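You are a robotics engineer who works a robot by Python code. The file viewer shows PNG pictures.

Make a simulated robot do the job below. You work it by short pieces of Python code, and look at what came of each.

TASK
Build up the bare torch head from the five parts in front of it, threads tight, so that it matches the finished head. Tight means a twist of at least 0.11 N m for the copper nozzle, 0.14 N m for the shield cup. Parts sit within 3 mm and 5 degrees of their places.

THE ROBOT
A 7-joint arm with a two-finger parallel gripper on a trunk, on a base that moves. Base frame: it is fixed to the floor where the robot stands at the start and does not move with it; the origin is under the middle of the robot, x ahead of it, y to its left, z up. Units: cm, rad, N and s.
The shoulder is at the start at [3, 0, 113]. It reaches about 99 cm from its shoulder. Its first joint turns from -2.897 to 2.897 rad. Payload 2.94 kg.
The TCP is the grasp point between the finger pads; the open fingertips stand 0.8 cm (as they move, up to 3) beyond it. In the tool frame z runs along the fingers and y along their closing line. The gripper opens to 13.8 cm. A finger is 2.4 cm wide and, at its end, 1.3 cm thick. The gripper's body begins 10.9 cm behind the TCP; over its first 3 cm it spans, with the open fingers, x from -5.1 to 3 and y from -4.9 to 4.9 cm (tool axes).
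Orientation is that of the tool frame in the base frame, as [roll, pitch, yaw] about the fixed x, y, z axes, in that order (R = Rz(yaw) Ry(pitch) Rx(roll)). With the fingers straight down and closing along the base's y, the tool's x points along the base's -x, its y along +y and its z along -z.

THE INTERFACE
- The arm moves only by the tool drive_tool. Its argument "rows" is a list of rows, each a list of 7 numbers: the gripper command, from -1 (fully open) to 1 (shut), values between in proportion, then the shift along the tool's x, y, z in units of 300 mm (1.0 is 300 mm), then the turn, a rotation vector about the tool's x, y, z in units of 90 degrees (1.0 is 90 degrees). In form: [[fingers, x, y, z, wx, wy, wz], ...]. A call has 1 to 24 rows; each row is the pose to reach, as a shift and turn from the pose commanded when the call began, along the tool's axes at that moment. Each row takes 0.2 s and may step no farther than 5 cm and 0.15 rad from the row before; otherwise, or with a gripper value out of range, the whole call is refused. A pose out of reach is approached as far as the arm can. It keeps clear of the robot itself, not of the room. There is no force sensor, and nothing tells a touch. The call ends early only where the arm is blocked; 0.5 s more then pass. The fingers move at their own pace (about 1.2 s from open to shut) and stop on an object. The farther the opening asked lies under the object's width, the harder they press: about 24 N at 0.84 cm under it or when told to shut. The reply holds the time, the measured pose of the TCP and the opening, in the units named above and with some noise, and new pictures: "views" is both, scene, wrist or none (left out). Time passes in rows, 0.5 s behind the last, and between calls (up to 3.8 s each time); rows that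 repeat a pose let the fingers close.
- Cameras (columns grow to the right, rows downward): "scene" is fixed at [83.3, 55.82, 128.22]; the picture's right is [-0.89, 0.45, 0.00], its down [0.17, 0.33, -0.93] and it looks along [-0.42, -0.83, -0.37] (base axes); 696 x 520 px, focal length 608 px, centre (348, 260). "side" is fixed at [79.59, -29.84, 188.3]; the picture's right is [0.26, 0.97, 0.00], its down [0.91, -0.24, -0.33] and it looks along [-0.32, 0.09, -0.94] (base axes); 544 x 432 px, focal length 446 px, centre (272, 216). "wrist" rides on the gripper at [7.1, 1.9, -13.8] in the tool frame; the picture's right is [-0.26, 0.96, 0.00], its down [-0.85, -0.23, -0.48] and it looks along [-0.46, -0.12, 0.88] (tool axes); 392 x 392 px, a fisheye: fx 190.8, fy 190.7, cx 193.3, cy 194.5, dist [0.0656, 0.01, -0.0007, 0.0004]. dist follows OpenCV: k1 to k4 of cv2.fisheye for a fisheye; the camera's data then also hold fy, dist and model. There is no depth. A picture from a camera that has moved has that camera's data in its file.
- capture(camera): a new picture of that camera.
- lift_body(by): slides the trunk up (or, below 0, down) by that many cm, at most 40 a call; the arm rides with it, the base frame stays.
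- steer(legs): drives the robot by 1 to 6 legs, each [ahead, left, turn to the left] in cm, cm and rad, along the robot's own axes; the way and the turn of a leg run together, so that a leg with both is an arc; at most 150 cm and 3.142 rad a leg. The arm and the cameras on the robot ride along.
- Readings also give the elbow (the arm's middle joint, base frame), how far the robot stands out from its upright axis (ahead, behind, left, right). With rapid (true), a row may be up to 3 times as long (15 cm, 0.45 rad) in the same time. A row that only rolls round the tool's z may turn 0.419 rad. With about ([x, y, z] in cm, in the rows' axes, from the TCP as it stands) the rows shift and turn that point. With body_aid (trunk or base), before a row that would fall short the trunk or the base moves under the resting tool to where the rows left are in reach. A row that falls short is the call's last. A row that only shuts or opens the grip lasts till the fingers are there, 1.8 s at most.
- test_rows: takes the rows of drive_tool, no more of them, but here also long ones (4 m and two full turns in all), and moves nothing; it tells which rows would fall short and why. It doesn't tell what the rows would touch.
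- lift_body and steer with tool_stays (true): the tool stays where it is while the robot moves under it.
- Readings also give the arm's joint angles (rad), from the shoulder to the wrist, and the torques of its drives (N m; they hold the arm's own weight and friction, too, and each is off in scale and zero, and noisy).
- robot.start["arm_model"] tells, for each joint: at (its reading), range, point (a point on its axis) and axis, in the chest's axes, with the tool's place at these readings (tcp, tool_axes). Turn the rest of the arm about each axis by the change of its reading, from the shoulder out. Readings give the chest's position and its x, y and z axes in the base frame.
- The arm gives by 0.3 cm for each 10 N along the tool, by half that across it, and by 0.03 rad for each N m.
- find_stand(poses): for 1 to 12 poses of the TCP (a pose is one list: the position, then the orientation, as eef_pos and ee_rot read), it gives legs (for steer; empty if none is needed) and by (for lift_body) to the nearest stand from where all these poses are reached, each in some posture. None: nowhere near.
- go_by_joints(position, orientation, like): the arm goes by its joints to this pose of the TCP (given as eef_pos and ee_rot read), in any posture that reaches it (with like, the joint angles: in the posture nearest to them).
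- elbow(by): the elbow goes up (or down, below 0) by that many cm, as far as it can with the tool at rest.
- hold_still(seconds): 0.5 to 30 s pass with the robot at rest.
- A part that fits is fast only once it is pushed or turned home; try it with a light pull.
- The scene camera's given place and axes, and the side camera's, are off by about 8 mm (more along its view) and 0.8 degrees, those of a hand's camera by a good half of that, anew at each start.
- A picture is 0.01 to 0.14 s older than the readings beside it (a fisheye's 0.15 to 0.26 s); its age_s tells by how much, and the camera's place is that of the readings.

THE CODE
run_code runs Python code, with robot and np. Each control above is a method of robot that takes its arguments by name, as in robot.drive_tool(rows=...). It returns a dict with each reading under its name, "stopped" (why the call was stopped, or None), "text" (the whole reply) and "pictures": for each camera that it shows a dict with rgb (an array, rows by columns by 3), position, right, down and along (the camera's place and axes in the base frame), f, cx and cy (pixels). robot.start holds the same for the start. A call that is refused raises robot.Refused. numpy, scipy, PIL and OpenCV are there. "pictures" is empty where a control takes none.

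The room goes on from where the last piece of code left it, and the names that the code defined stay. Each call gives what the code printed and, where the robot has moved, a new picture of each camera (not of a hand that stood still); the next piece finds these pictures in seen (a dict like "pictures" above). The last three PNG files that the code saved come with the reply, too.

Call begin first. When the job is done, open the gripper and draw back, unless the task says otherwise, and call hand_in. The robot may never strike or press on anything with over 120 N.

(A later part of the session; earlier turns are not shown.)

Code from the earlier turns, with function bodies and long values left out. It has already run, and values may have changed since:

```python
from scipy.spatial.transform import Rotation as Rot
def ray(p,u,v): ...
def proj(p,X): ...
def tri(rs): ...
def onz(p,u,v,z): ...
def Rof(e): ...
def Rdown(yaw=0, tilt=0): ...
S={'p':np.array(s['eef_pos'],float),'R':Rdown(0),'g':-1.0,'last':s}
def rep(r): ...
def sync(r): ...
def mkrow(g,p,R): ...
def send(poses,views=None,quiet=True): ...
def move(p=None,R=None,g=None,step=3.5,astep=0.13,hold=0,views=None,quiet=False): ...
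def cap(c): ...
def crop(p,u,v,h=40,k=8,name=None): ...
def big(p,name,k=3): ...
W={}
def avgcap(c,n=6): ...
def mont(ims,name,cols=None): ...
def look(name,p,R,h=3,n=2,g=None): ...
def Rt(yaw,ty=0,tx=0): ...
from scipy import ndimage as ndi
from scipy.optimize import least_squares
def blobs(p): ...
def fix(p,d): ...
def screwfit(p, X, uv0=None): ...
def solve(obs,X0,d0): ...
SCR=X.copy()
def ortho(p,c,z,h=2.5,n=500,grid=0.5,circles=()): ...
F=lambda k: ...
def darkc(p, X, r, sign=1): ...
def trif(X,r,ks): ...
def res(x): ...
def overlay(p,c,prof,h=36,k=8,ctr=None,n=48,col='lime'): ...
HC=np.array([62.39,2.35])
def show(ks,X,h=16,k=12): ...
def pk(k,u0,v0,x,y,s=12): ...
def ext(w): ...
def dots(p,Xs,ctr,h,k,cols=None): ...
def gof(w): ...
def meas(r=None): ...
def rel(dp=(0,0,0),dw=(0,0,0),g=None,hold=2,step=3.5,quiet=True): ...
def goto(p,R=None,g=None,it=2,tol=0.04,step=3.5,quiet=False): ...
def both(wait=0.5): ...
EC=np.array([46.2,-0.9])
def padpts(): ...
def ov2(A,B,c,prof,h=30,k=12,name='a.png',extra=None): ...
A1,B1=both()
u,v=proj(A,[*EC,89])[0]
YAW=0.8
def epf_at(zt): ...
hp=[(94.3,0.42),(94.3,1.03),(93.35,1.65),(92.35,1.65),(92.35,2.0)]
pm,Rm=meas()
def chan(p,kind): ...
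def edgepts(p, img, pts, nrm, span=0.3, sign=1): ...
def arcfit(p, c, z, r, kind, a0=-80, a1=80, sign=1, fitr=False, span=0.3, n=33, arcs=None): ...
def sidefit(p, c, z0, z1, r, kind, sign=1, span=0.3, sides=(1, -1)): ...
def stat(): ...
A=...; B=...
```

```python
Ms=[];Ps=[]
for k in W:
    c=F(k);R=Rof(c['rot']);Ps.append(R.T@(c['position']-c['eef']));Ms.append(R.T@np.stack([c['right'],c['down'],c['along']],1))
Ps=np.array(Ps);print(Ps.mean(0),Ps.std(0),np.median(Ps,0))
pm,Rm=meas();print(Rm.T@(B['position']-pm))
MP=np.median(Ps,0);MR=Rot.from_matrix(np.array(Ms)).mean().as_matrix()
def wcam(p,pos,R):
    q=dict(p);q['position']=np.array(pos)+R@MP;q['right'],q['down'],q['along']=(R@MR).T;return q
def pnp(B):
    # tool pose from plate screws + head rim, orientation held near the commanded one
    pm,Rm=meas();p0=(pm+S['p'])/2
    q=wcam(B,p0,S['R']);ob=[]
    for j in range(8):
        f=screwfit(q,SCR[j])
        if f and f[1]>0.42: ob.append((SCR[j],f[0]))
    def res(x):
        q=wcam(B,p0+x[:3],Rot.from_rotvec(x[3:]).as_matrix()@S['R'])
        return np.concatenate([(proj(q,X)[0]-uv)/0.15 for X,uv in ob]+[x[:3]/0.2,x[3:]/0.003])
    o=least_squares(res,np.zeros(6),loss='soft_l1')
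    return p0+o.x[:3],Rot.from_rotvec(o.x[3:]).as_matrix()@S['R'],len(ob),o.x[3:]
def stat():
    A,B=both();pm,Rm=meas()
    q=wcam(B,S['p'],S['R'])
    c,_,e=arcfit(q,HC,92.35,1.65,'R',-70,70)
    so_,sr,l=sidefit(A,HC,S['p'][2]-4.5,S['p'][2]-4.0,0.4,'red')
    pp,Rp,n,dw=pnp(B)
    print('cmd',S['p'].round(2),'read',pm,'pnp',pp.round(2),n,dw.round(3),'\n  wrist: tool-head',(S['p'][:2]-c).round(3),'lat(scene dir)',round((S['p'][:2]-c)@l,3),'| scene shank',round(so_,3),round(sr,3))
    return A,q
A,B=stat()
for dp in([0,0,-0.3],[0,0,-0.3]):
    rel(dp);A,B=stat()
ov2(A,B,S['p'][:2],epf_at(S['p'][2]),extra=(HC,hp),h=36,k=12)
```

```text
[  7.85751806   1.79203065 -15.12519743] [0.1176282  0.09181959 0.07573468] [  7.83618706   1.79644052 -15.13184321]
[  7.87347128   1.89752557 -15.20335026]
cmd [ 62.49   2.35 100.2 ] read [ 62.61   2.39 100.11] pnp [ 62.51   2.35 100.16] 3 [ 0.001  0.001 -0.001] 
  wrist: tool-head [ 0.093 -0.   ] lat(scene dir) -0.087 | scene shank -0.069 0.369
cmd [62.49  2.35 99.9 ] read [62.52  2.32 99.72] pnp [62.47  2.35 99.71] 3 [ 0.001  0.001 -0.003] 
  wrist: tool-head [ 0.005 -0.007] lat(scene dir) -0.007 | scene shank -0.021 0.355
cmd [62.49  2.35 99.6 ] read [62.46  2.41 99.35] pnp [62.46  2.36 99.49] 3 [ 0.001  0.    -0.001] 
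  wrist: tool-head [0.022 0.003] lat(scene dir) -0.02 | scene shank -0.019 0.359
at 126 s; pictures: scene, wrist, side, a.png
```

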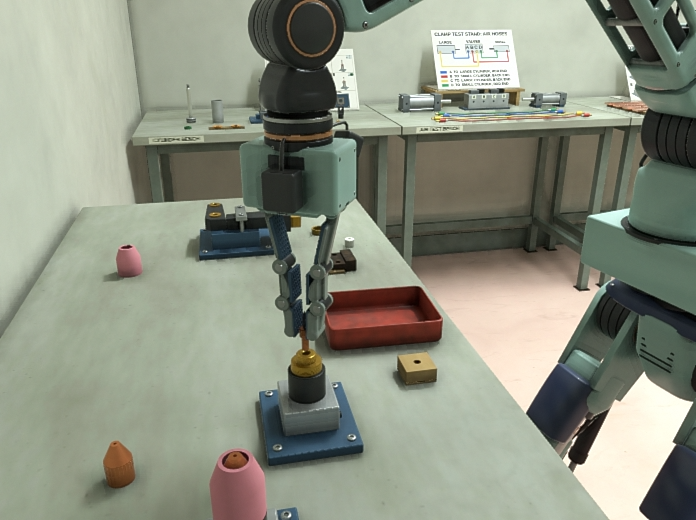

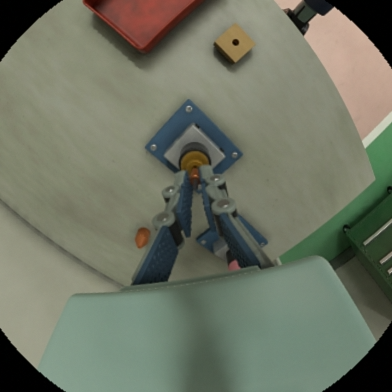

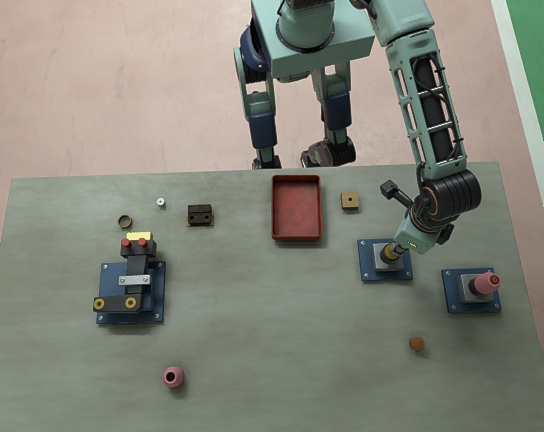

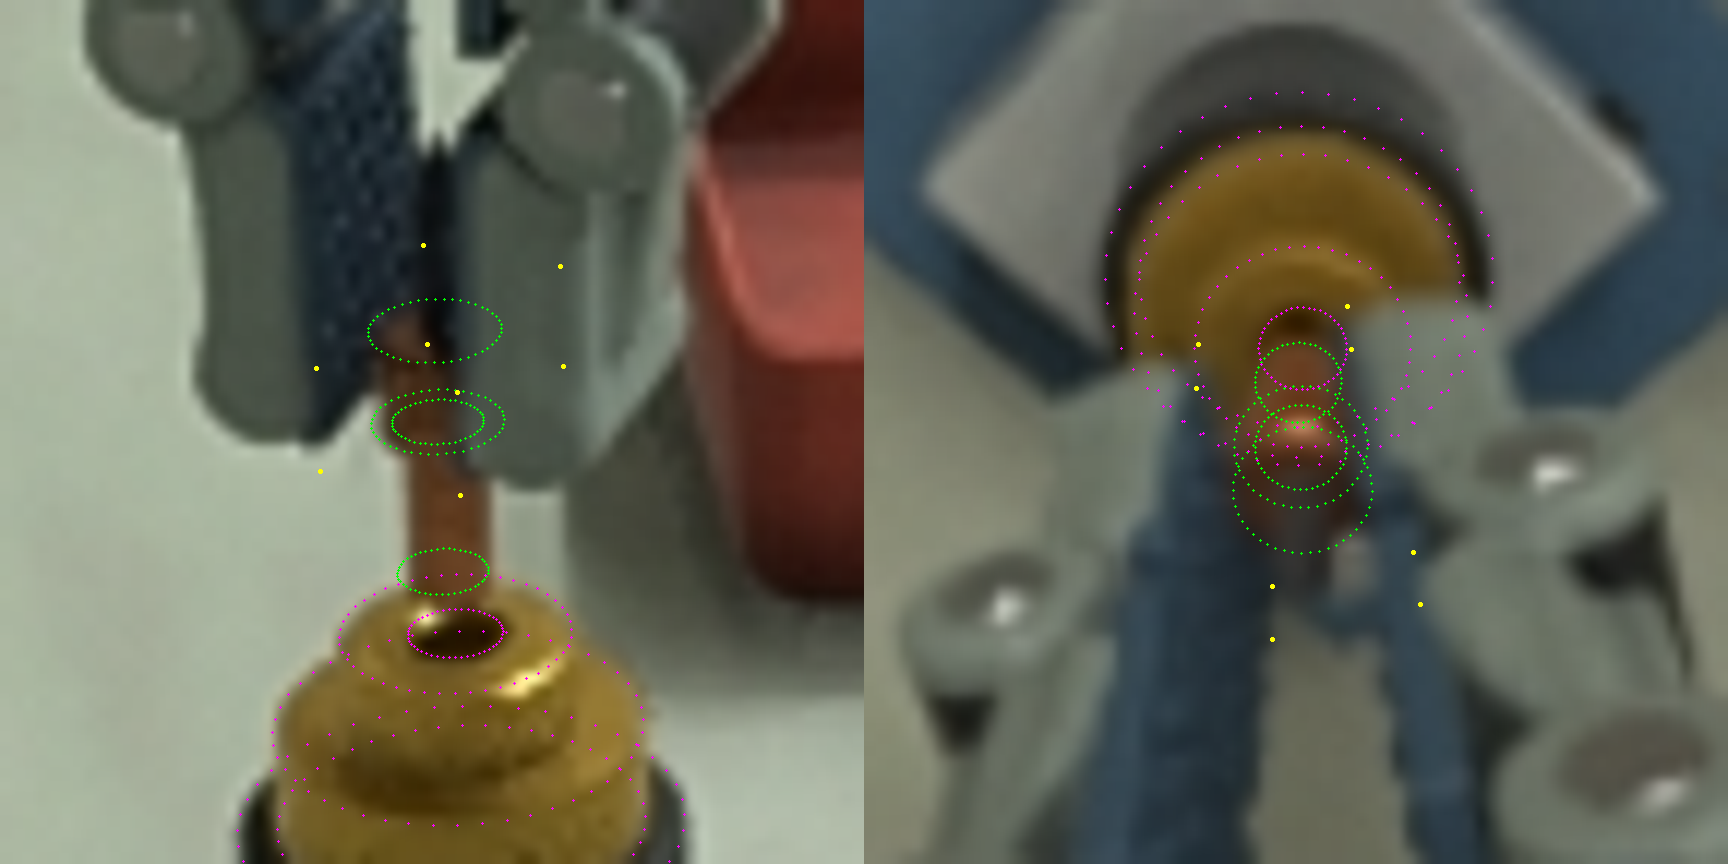

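```python
def tq(n=3):
    return np.mean([robot.hold_still(seconds=0.5)['joint torques'] for i in range(n)],0)
def down(dz,n,lim=None,step=0.15,dxy=(0,0)):
    t0=None
    for i in range(n):
        r=rel([dxy[0],dxy[1],-dz],step=step);t=np.array(r['joint torques'])
        print('cmd z %.2f'%S['p'][2],'read',r['eef_pos'],'w',r['gripper_width'],'tau',r['joint torques'])
        if r['stopped']:break
        if lim is not None and t[1]>lim: print('contact');break
print(tq())
down(0.3,4,lim=-18.5)
A,B=both();B=wcam(B,S['p'],S['R']);print(pnp(B)[0])
ov2(A,B,HC,epf_at(S['p'][2]-0.08),extra=(HC,hp),h=36,k=12)
```

```text
[ 7.33333333e-02 -2.09266667e+01  1.26666667e-01 -8.22666667e+00
  1.33333333e-02  2.33333333e-02 -1.76666667e-01]
cmd z 99.30 read [62.5, 2.48, 99.2] w 1.2 tau [0.13, -21.36, 0.18, -7.92, 0.04, -0.07, -0.19]
cmd z 99.00 read [62.46, 2.38, 98.87] w 1.2 tau [0.03, -20.99, 0.22, -8.06, 0.02, 0.01, -0.16]
cmd z 98.70 read [62.45, 2.38, 98.47] w 1.2 tau [-0.1, -21.53, 0.34, -8.66, 0.03, -0.19, -0.17]
cmd z 98.40 read [62.55, 2.34, 98.21] w 1.2 tau [1.07, -20.7, -0.52, -7.89, -0.36, 0.04, -0.22]
[62.42405368  2.31406486 98.26614531]
at 131 s; pictures: scene, wrist, side, a.png
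```

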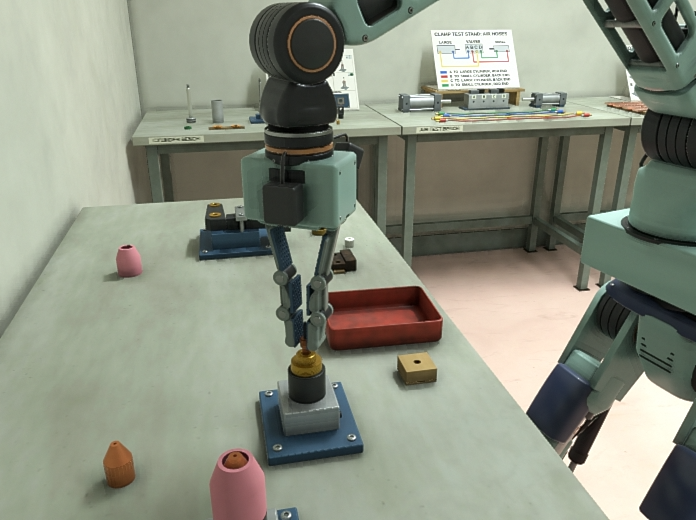

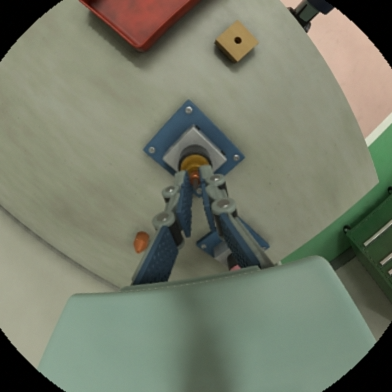

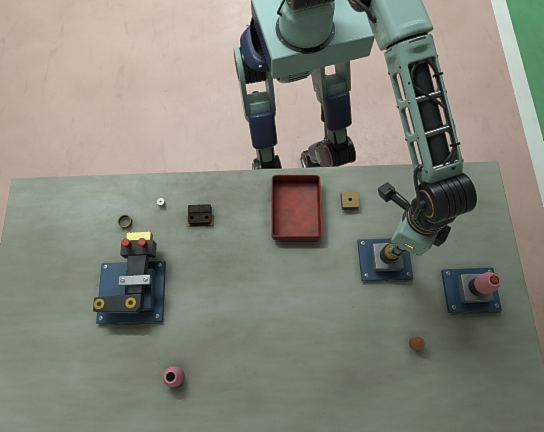

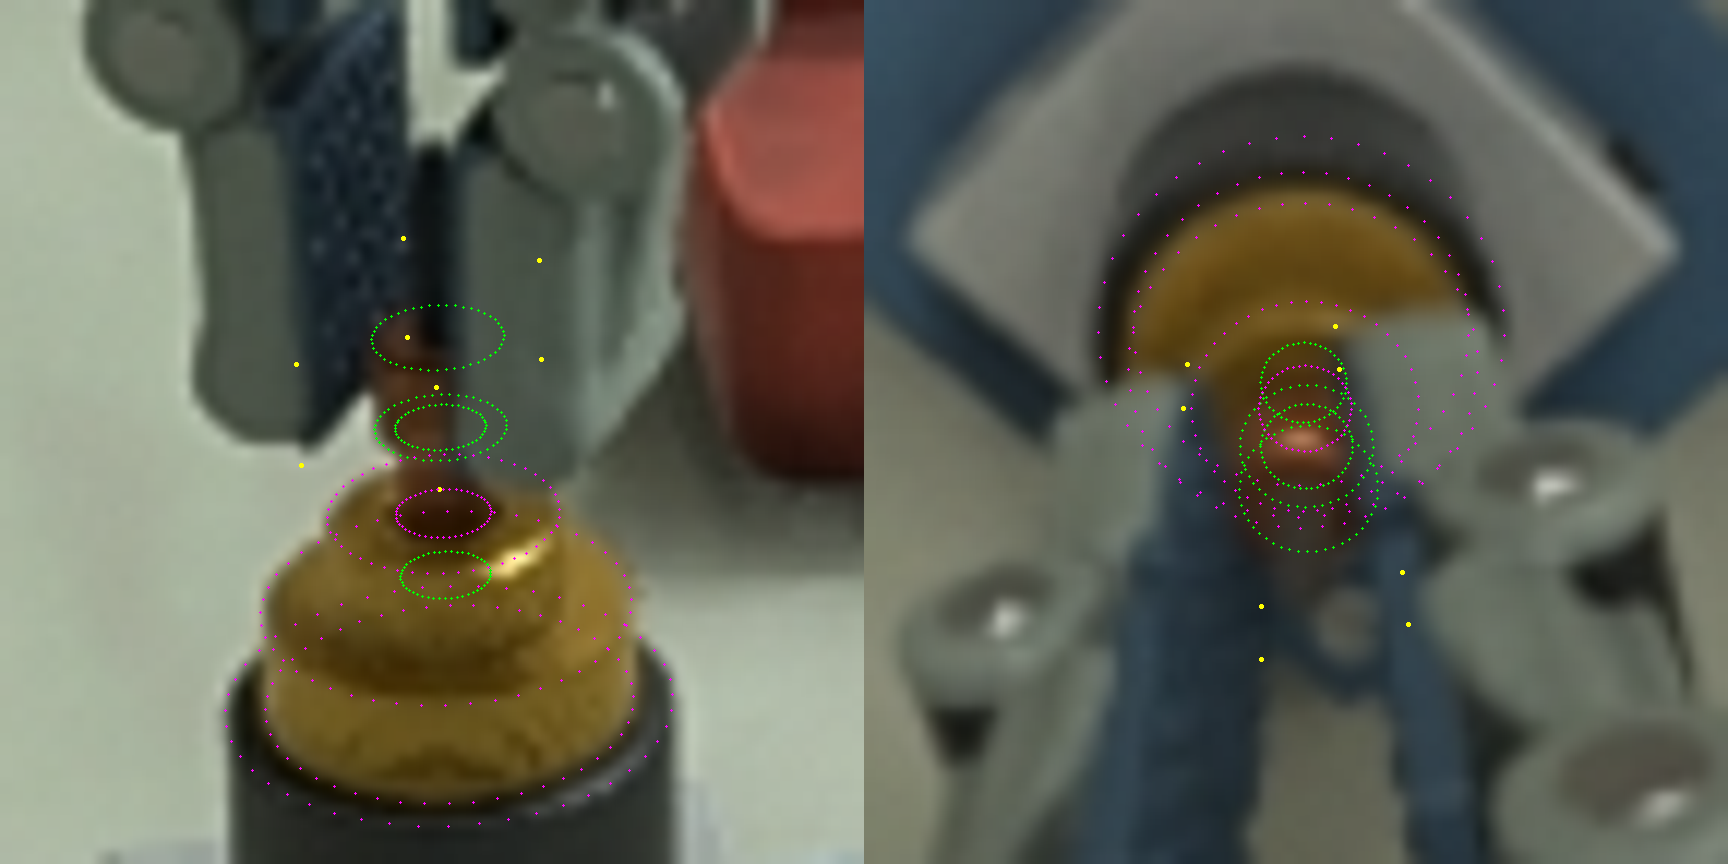

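```python
down(0.2,6,lim=-15.0,step=0.1)
print(tq().round(2))
A,B=both();B=wcam(B,S['p'],S['R']);pp=pnp(B)[0];print(pp)
ov2(A,B,HC,epf_at(pp[2]),extra=(HC,hp),h=36,k=12)
```

```text
cmd z 98.20 read [62.55, 2.33, 98.2] w 1.2 tau [1.19, -20.9, -0.96, -7.96, -0.58, 0.14, -0.18]
cmd z 98.00 read [62.44, 2.37, 97.94] w 1.2 tau [1.55, -20.15, -1.0, -7.26, -0.59, 0.4, -0.18]
cmd z 97.80 read [62.36, 2.35, 97.66] w 1.2 tau [1.74, -20.61, -1.51, -8.18, -0.82, -0.32, -0.16]
cmd z 97.60 read [62.47, 2.38, 97.6] w 1.2 tau [0.84, -21.18, -0.75, -8.12, -0.41, -0.08, -0.17]
cmd z 97.40 read [62.46, 2.4, 97.57] w 1.2 tau [2.33, -20.16, -1.78, -7.72, -0.93, -0.15, -0.21]
cmd z 97.20 read [62.45, 2.4, 97.57] w 1.2 tau [1.78, -18.9, -1.6, -7.23, -0.8, -0.29, -0.17]
[  1.8  -18.89  -1.57  -7.3   -0.85  -0.33  -0.17]
[62.42706224  2.38057017 97.48868052]
at 140 s; pictures: scene, wrist, side, a.png
```

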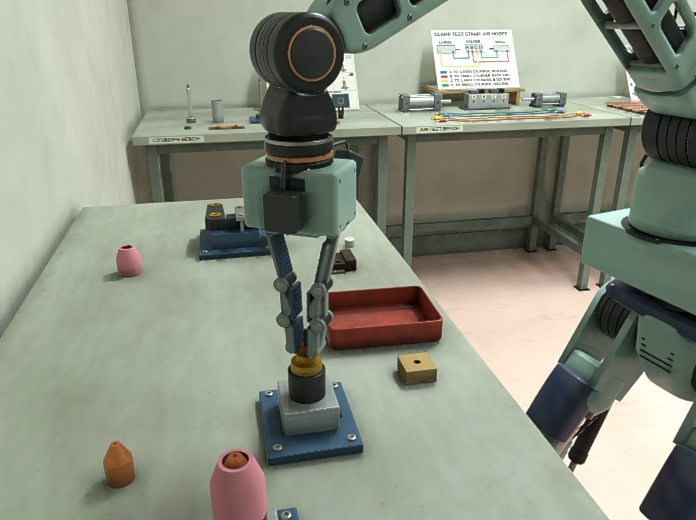

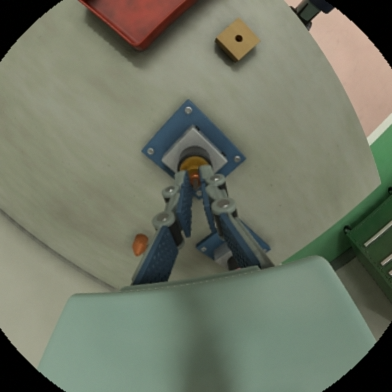

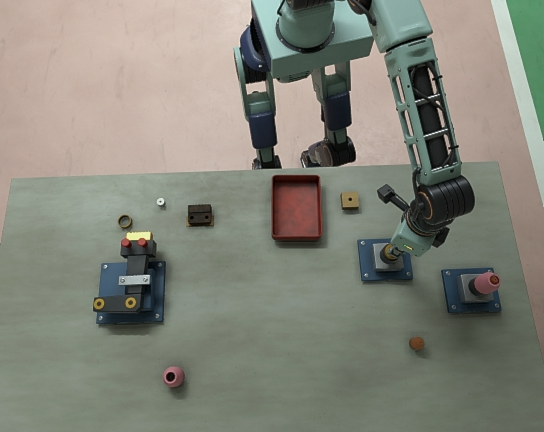

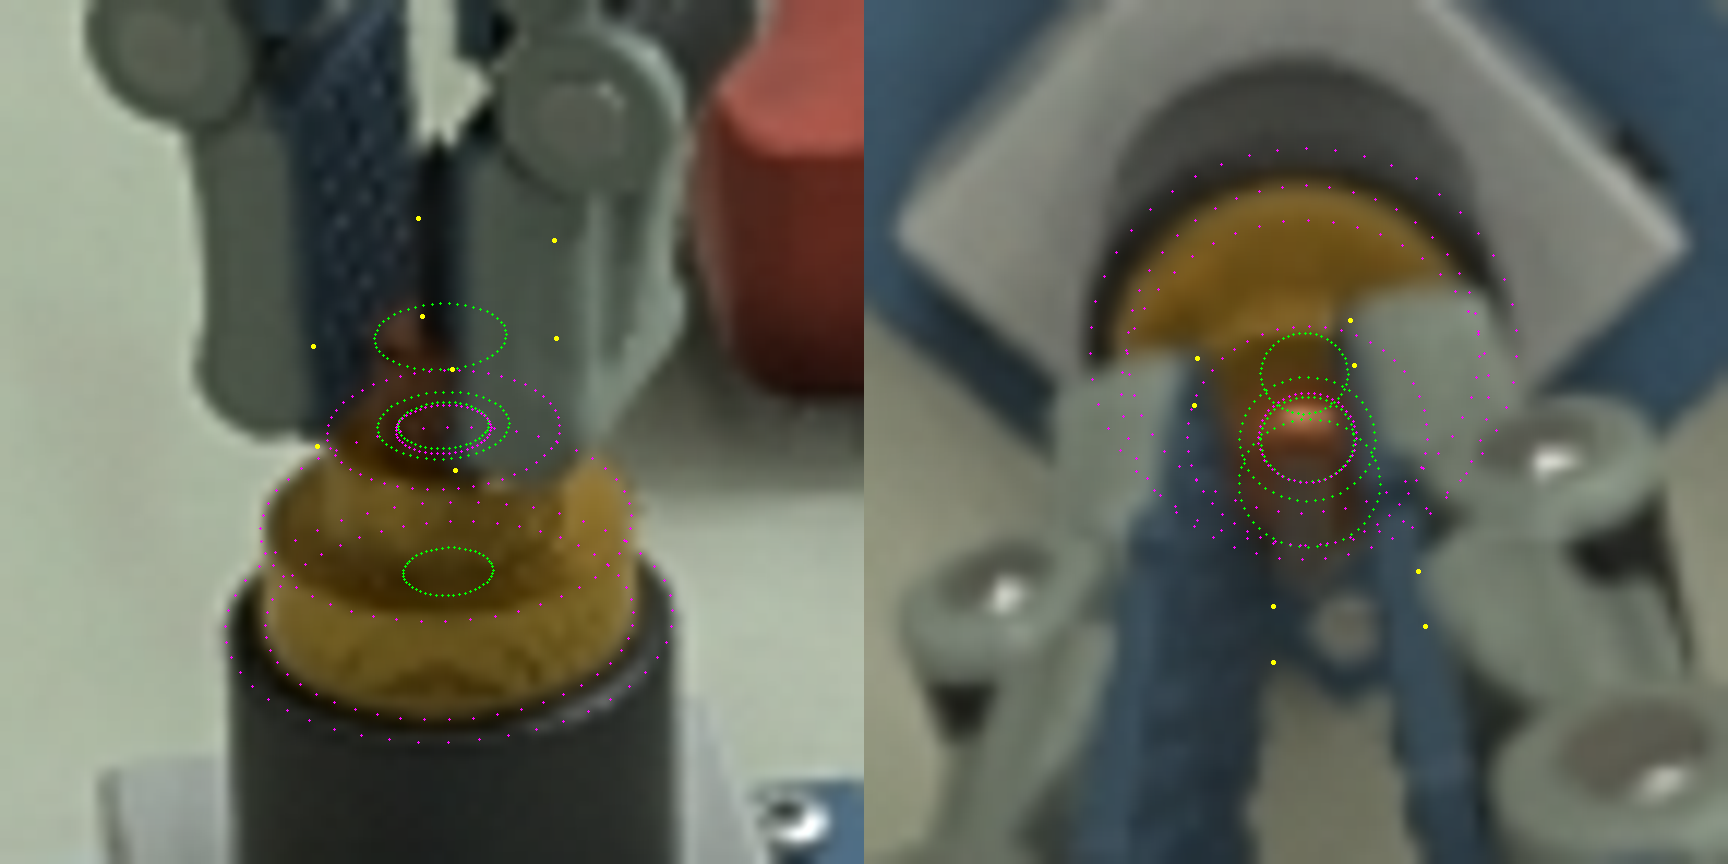

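```python
rel([0,0.05,0])
down(0.12,5,lim=-13.0,step=0.1)
print(tq().round(2))
A,B=both();B=wcam(B,S['p'],S['R']);pp=pnp(B)[0];print(pp)
ov2(A,B,HC,epf_at(pp[2]),extra=(HC,hp),h=36,k=12)
```

```text
cmd z 97.08 read [62.45, 2.4, 97.57] w 1.2 tau [1.81, -17.96, -1.61, -6.71, -0.82, -0.38, -0.18]
cmd z 96.96 read [62.45, 2.4, 97.57] w 1.2 tau [1.16, -16.16, -1.02, -6.16, -0.55, -0.77, -0.2]
cmd z 96.84 read [62.46, 2.41, 97.57] w 1.2 tau [0.58, -15.51, -0.5, -5.98, -0.26, -1.16, -0.15]
cmd z 96.72 read [62.45, 2.4, 97.56] w 1.2 tau [1.28, -13.58, -0.81, -4.65, -0.52, -1.02, -0.16]
cmd z 96.60 read [62.43, 2.41, 97.26] w 1.2 tau [0.5, -13.12, -0.49, -5.02, -0.29, -1.33, -0.18]
[  0.6  -13.14  -0.35  -5.08  -0.26  -1.26  -0.19]
[62.45419733  2.36580291 97.32837567]
at 147 s; pictures: scene, wrist, side, a.png
```

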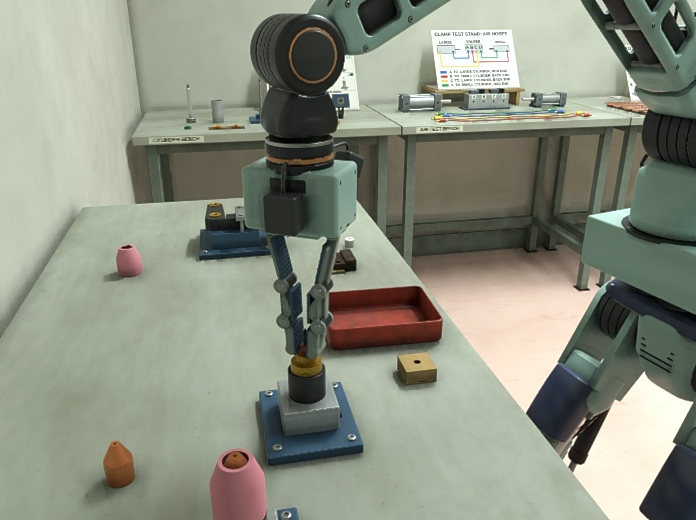

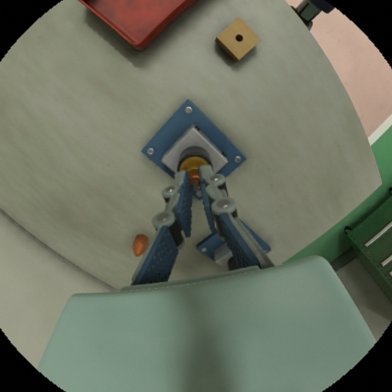

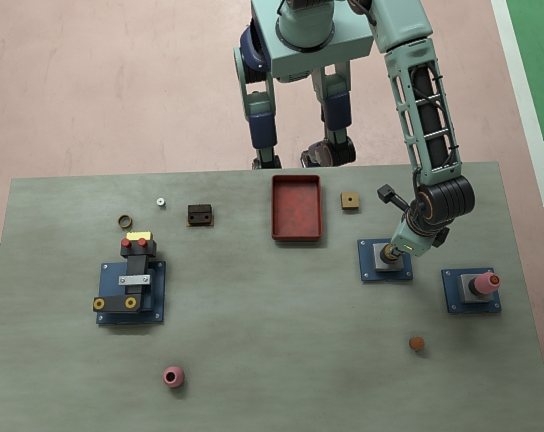

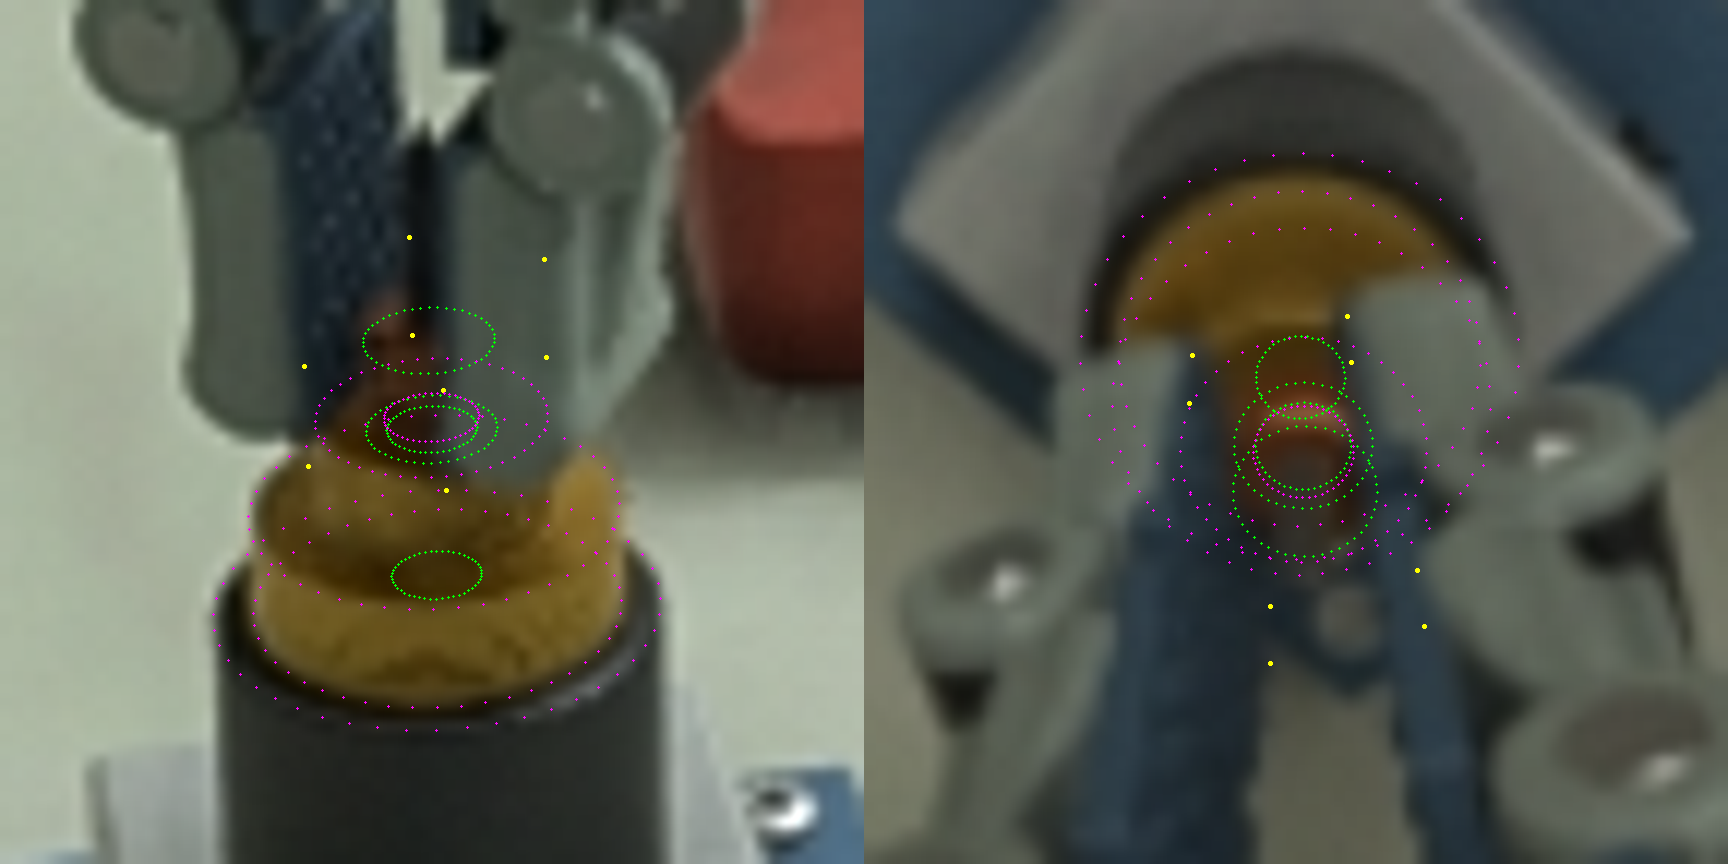

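```python
rel([0,0,0.7],step=0.2,quiet=False)
move(g=gof(3.0),hold=4)
rel([0,0,5],step=1.0,quiet=False)
A,B=both();B=wcam(B,S['p'],S['R'])
ep=[(94.3,0.6),(95.2,0.6),(95.2,0.22),(96.8,0.22),(97.2,0.02)]
ov2(A,B,HC,ep,extra=(HC,hp),h=36,k=12)
A_el=A
```

```text
t 148.5 pos [62.44, 2.41, 97.25] rot [3.14, -0.003, -2.346] w 1.2 stop None 
   q [-0.024, 0.742, 0.026, 1.297, -0.021, 1.108, -0.742] tau [0.51, -20.94, -0.34, -9.37, -0.24, -0.7, -0.17]
t 149.9 pos [62.56, 2.41, 97.21] rot [3.14, -0.003, -2.346] w 3.09 stop None 
   q [-0.024, 0.744, 0.026, 1.292, -0.021, 1.112, -0.742] tau [0.06, -20.94, 0.18, -8.04, 0.01, 0.01, -0.18]
t 151.6 pos [62.52, 2.45, 102.19] rot [3.14, -0.003, -2.346] w 3.09 stop None 
   q [-0.023, 0.696, 0.03, 1.23, -0.021, 1.218, -0.742] tau [-0.06, -21.05, 0.24, -8.04, 0.03, -0.06, -0.15]
at 152 s; pictures: scene, wrist, side, a.png
```

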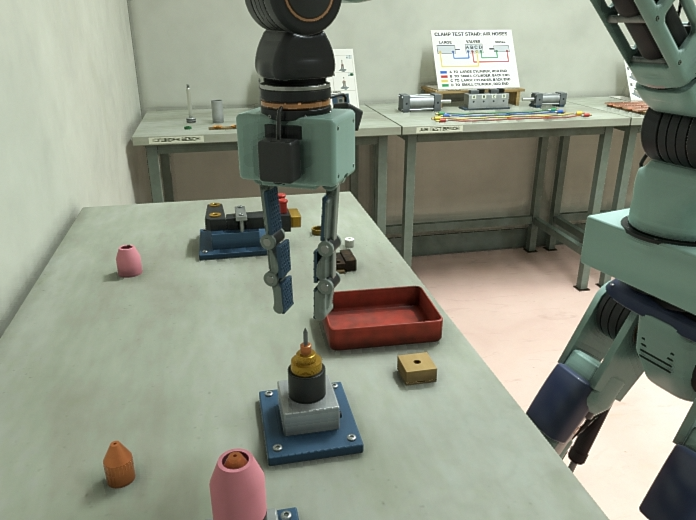

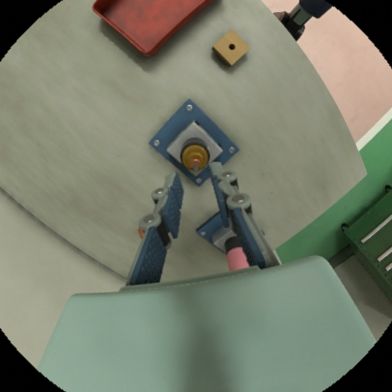

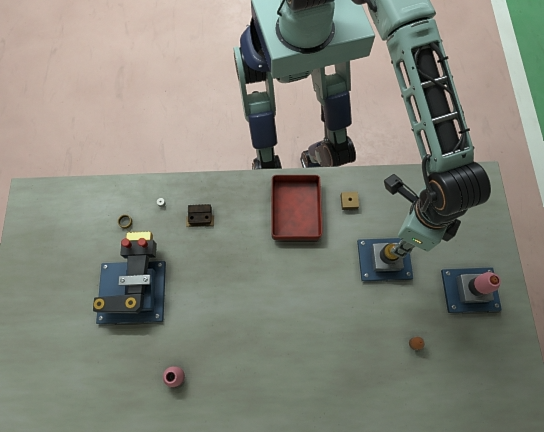

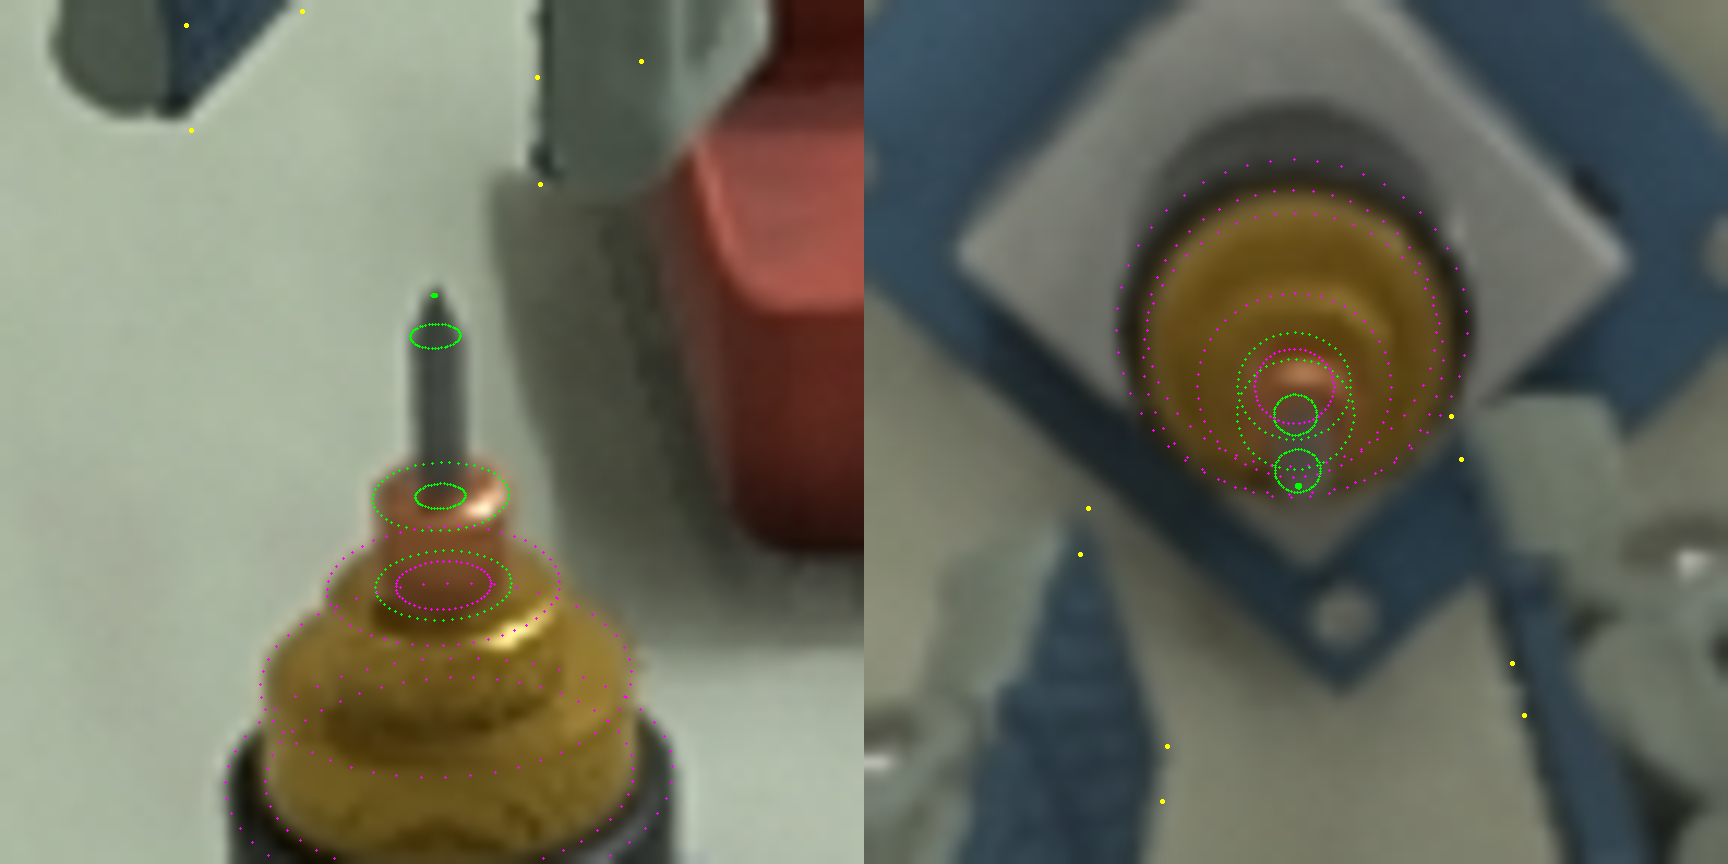

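```python
WC=np.array([33.65,-45.9])
move([62.4,2.3,105],quiet=True)
move([*WC,103],Rdown(0.8),g=gof(3.6),quiet=True)
move([*WC,93],quiet=True)
r=move([*WC,90.8],step=0.6,hold=2)
A,B=both();B=wcam(B,S['p'],S['R'])
print(arcfit(B,WC,87.0,0.93,'lum',-180,180,fitr=True,n=60),arcfit(B,WC,87.0,0.25,'lum',-180,180,sign=-1,fitr=True,span=0.2))
wp=[(85.3,0.93),(87.0,0.93),(87.0,0.25)]
ov2(A,B,WC,wp,h=30,k=12)
```

```text
t 158.9 pos [33.5, -45.77, 90.68] rot [3.139, 0.001, -2.345] w 3.55 stop None 
   q [0.89, 0.717, -0.134, 1.56, 0.117, 0.873, -1.866] tau [0.01, -20.32, -1.02, -6.95, -0.03, -0.05, -0.13]
(array([ 33.88628327, -46.0948111 ]), np.float64(0.9224996392241589), np.float64(0.011883751671180231)) (array([ 33.90359279, -46.07794547]), np.float64(0.1948485699914891), np.float64(0.012913385221614304))
at 159 s; pictures: scene, wrist, side, a.png
```

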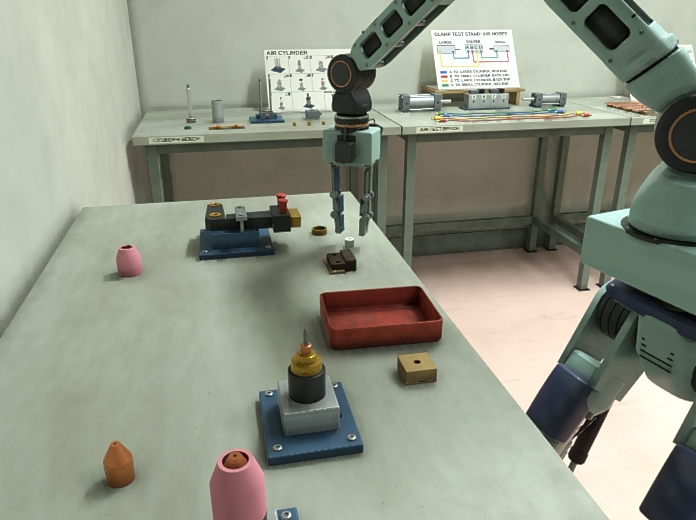

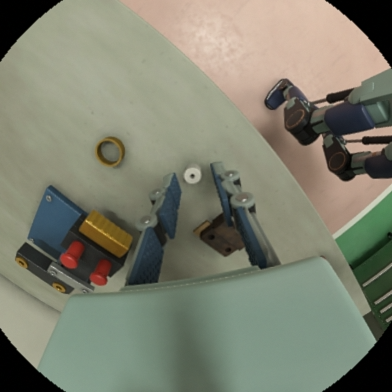

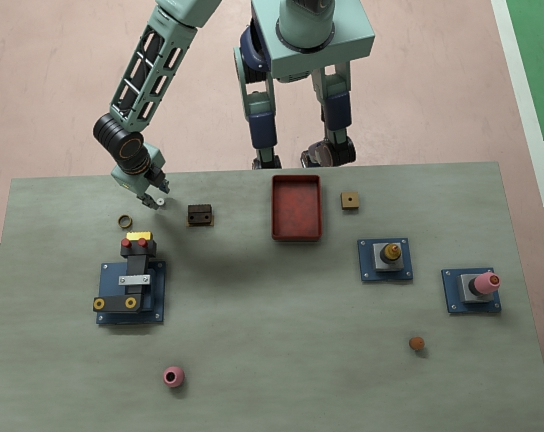

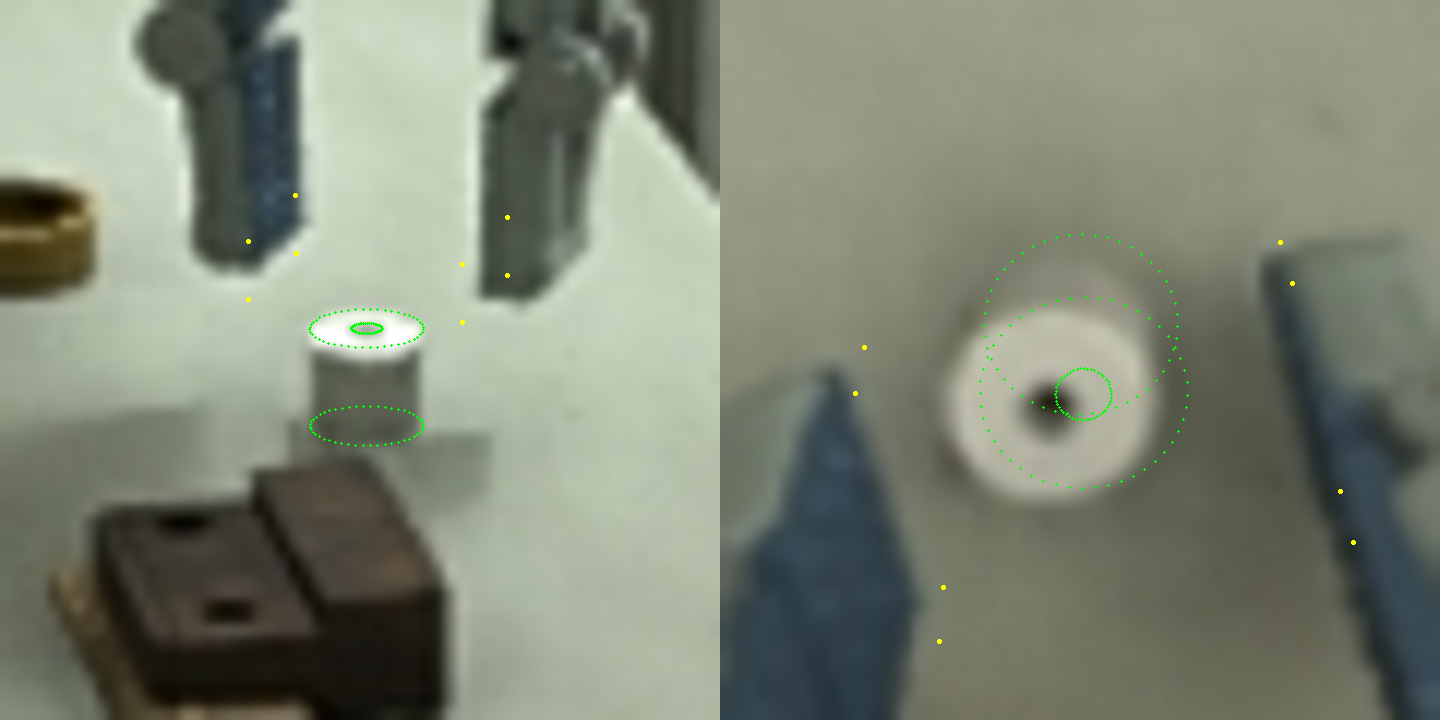

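```python
def wmeas(z=86.75):
    A,B=both();B=wcam(B,S['p'],S['R'])
    c,r,e=arcfit(B,S['p'][:2]+[0.05,-0.05],z,0.92,'lum',-180,180,fitr=True,n=60,span=0.4)
    print('cmd',S['p'].round(2),'read',meas()[0],'part-tool',(c-S['p'][:2]).round(3),'r',round(r,3));return A,B,c
A,B,c=wmeas()
move([*c,89.6],step=0.4,hold=2,quiet=True)
A,B,c=wmeas()
move([*c,88.7],step=0.3,hold=2,quiet=True)
A,B,c=wmeas()
ov2(A,B,c,[(85.05,0.92),(86.75,0.92)],h=30,k=12)
```

```text
cmd [ 33.65 -45.9   90.8 ] read [ 33.5  -45.78  90.71] part-tool [ 0.314 -0.139] r 0.936
cmd [ 33.96 -46.04  89.6 ] read [ 33.92 -45.97  89.48] part-tool [-0.126 -0.018] r 0.942
cmd [ 33.84 -46.06  88.7 ] read [ 33.9  -46.09  88.7 ] part-tool [ 0.006 -0.021] r 0.934
at 164 s; pictures: scene, wrist, side, a.png
```

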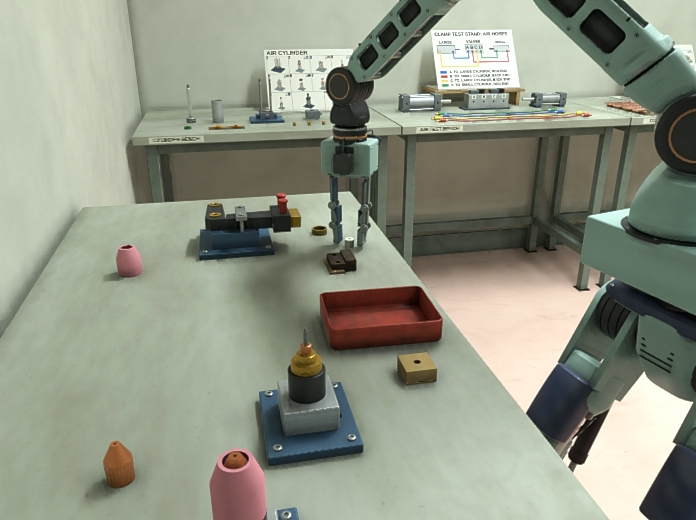

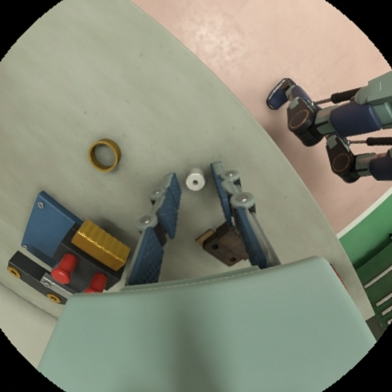

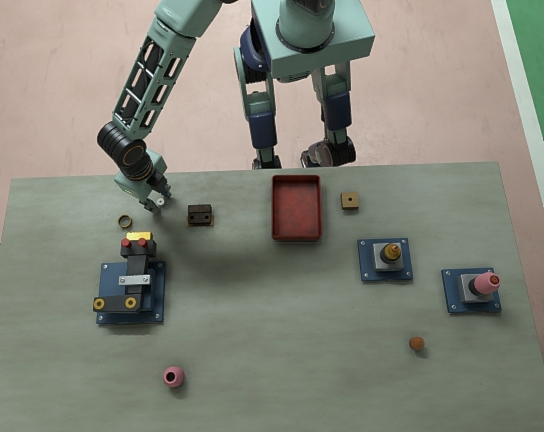

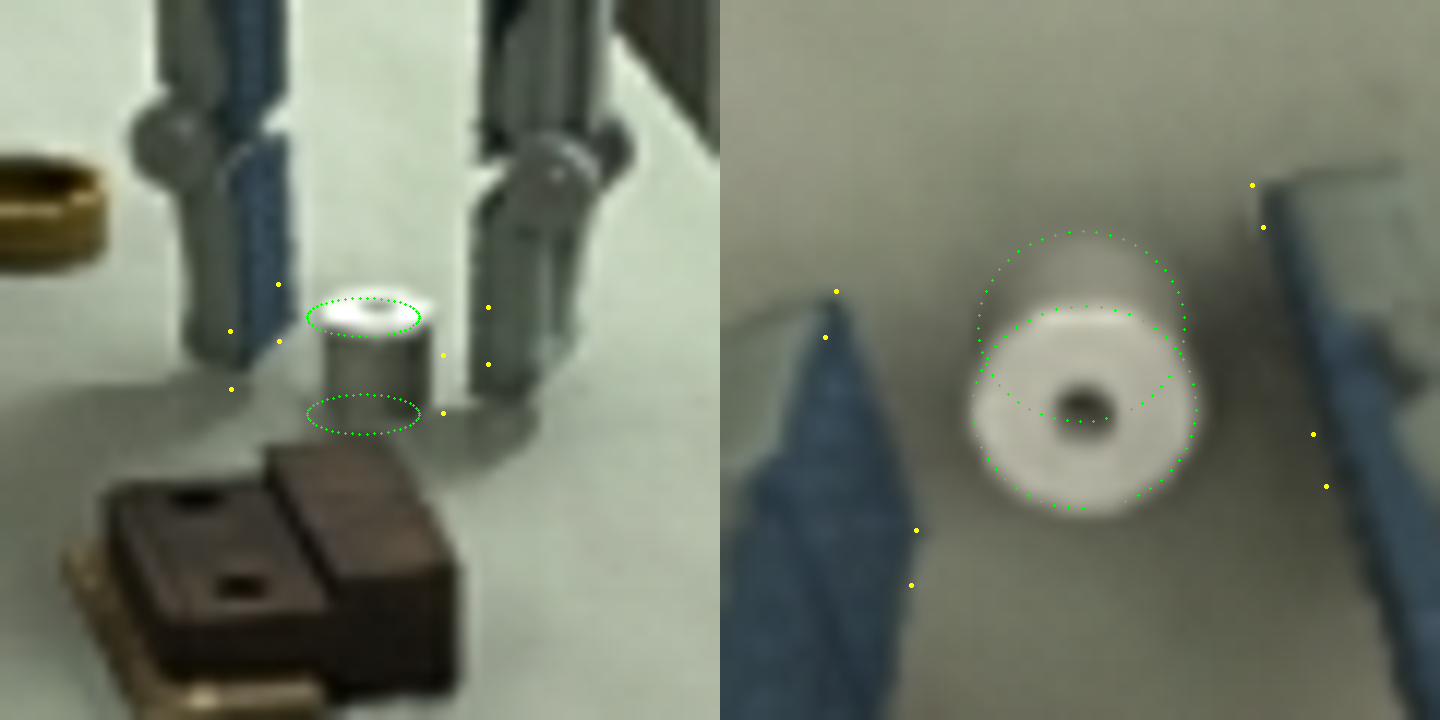

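```python
rel([0,0,-0.15],quiet=False)
move(g=gof(2.4),hold=3,quiet=True);move(g=gof(1.7),hold=3);move(g=gof(1.2),hold=3)
ZG=S['p'][2]
A,B,c=wmeas()
rel([0,0,2],step=0.5,quiet=False)
A,B,c=wmeas(86.75+2)
ov2(A,B,c,[(87.05,0.92),(88.75,0.92)],h=30,k=12)
```

```text
t 164.2 pos [33.74, -45.96, 88.51] rot [3.14, 0.001, -2.345] w 3.55 stop None 
   q [0.892, 0.761, -0.127, 1.555, 0.12, 0.834, -1.862] tau [0.06, -20.04, -0.88, -6.85, 0.02, -0.03, -0.17]
t 166.6 pos [33.74, -45.96, 88.51] rot [3.14, 0.001, -2.345] w 1.91 stop None 
   q [0.892, 0.761, -0.127, 1.555, 0.12, 0.834, -1.862] tau [0.05, -20.01, -0.89, -6.86, -0.02, 0.01, -0.17]
t 167.8 pos [33.74, -45.96, 88.51] rot [3.14, 0.001, -2.345] w 1.91 stop None 
   q [0.892, 0.761, -0.127, 1.555, 0.12, 0.834, -1.862] tau [0.02, -20.22, -0.84, -6.98, 0.0, 0.01, -0.17]
cmd [ 33.84 -46.06  88.55] read [ 33.74 -45.96  88.51] part-tool [-0.035 -0.001] r 0.939
t 169.6 pos [33.74, -46.13, 90.47] rot [3.14, 0.001, -2.345] w 1.91 stop None 
   q [0.894, 0.73, -0.131, 1.546, 0.115, 0.873, -1.861] tau [-0.06, -19.87, -0.82, -7.22, -0.04, 0.02, -0.15]
cmd [ 33.84 -46.06  90.55] read [ 33.73 -46.12  90.45] part-tool [-0.04  -0.001] r 0.943
at 170 s; pictures: scene, wrist, side, a.png
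```

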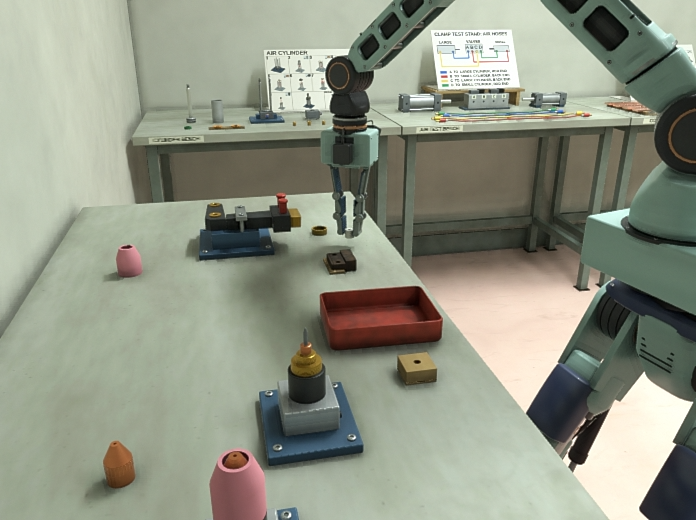

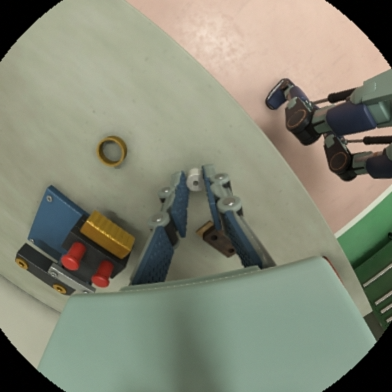

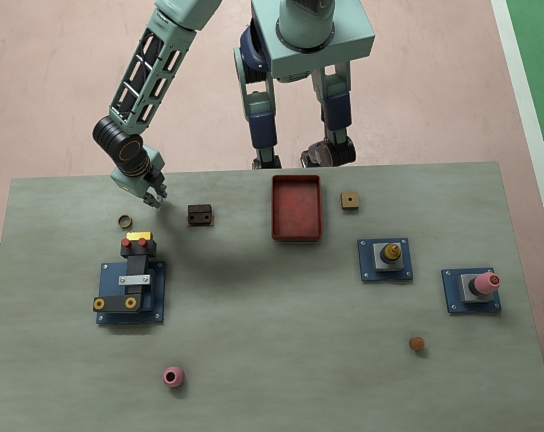

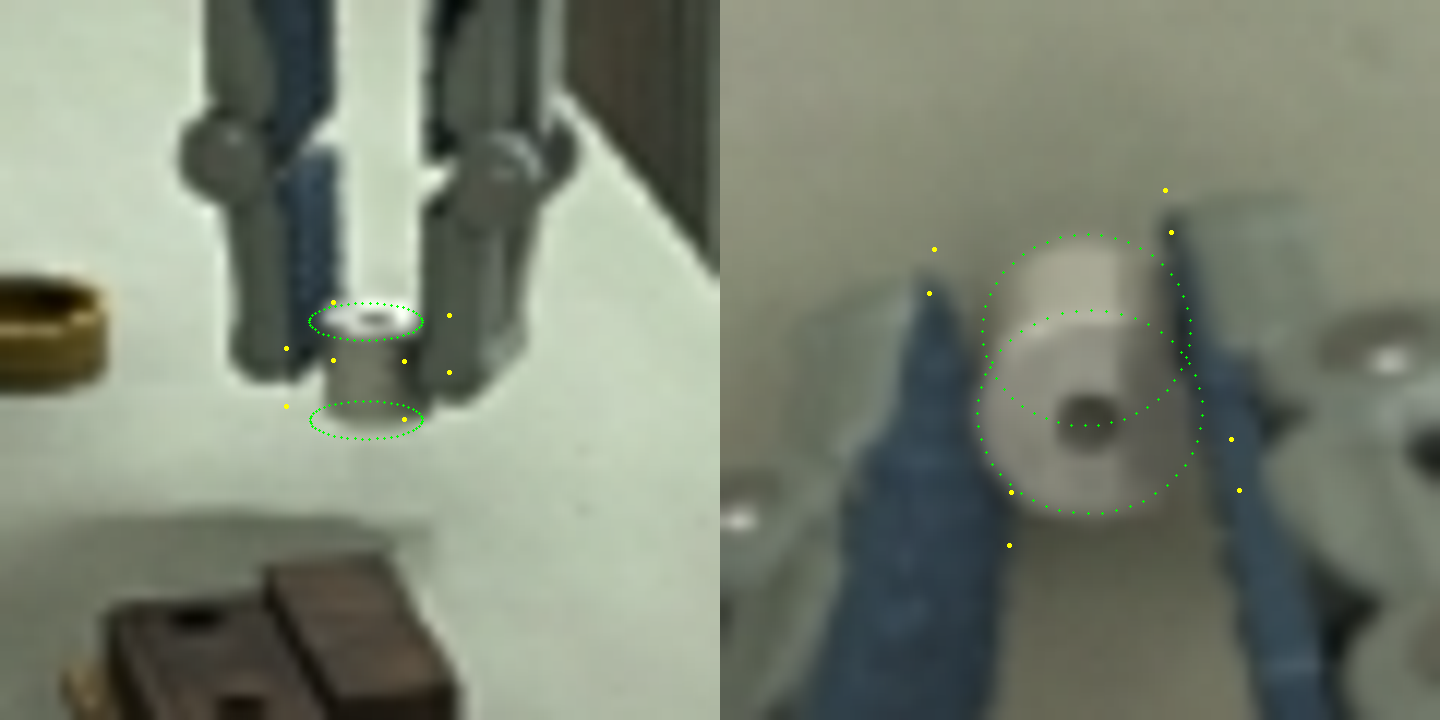

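```python
move([33.8,-46,104],quiet=True)
move([50,0,108],Rdown(0.9),quiet=True)
r=move([63,28,116],Rt(0.9,-1.6),hold=3)
A,B=both()
p,R=meas();u,v=proj(A,p+R@[0,0,3.4])[0];crop(A,u,v,50,10,'a.png')
```

```text
t 178.0 pos [62.93, 28.31, 115.96] rot [0.08, 1.539, 0.977] w 1.91 stop None 
   q [0.311, 0.609, 0.574, 2.018, 2.258, 0.97, -2.923] tau [0.29, -16.24, 3.94, -6.73, 0.26, 1.77, -0.13]
at 179 s; pictures: scene, wrist, side, a.png
```

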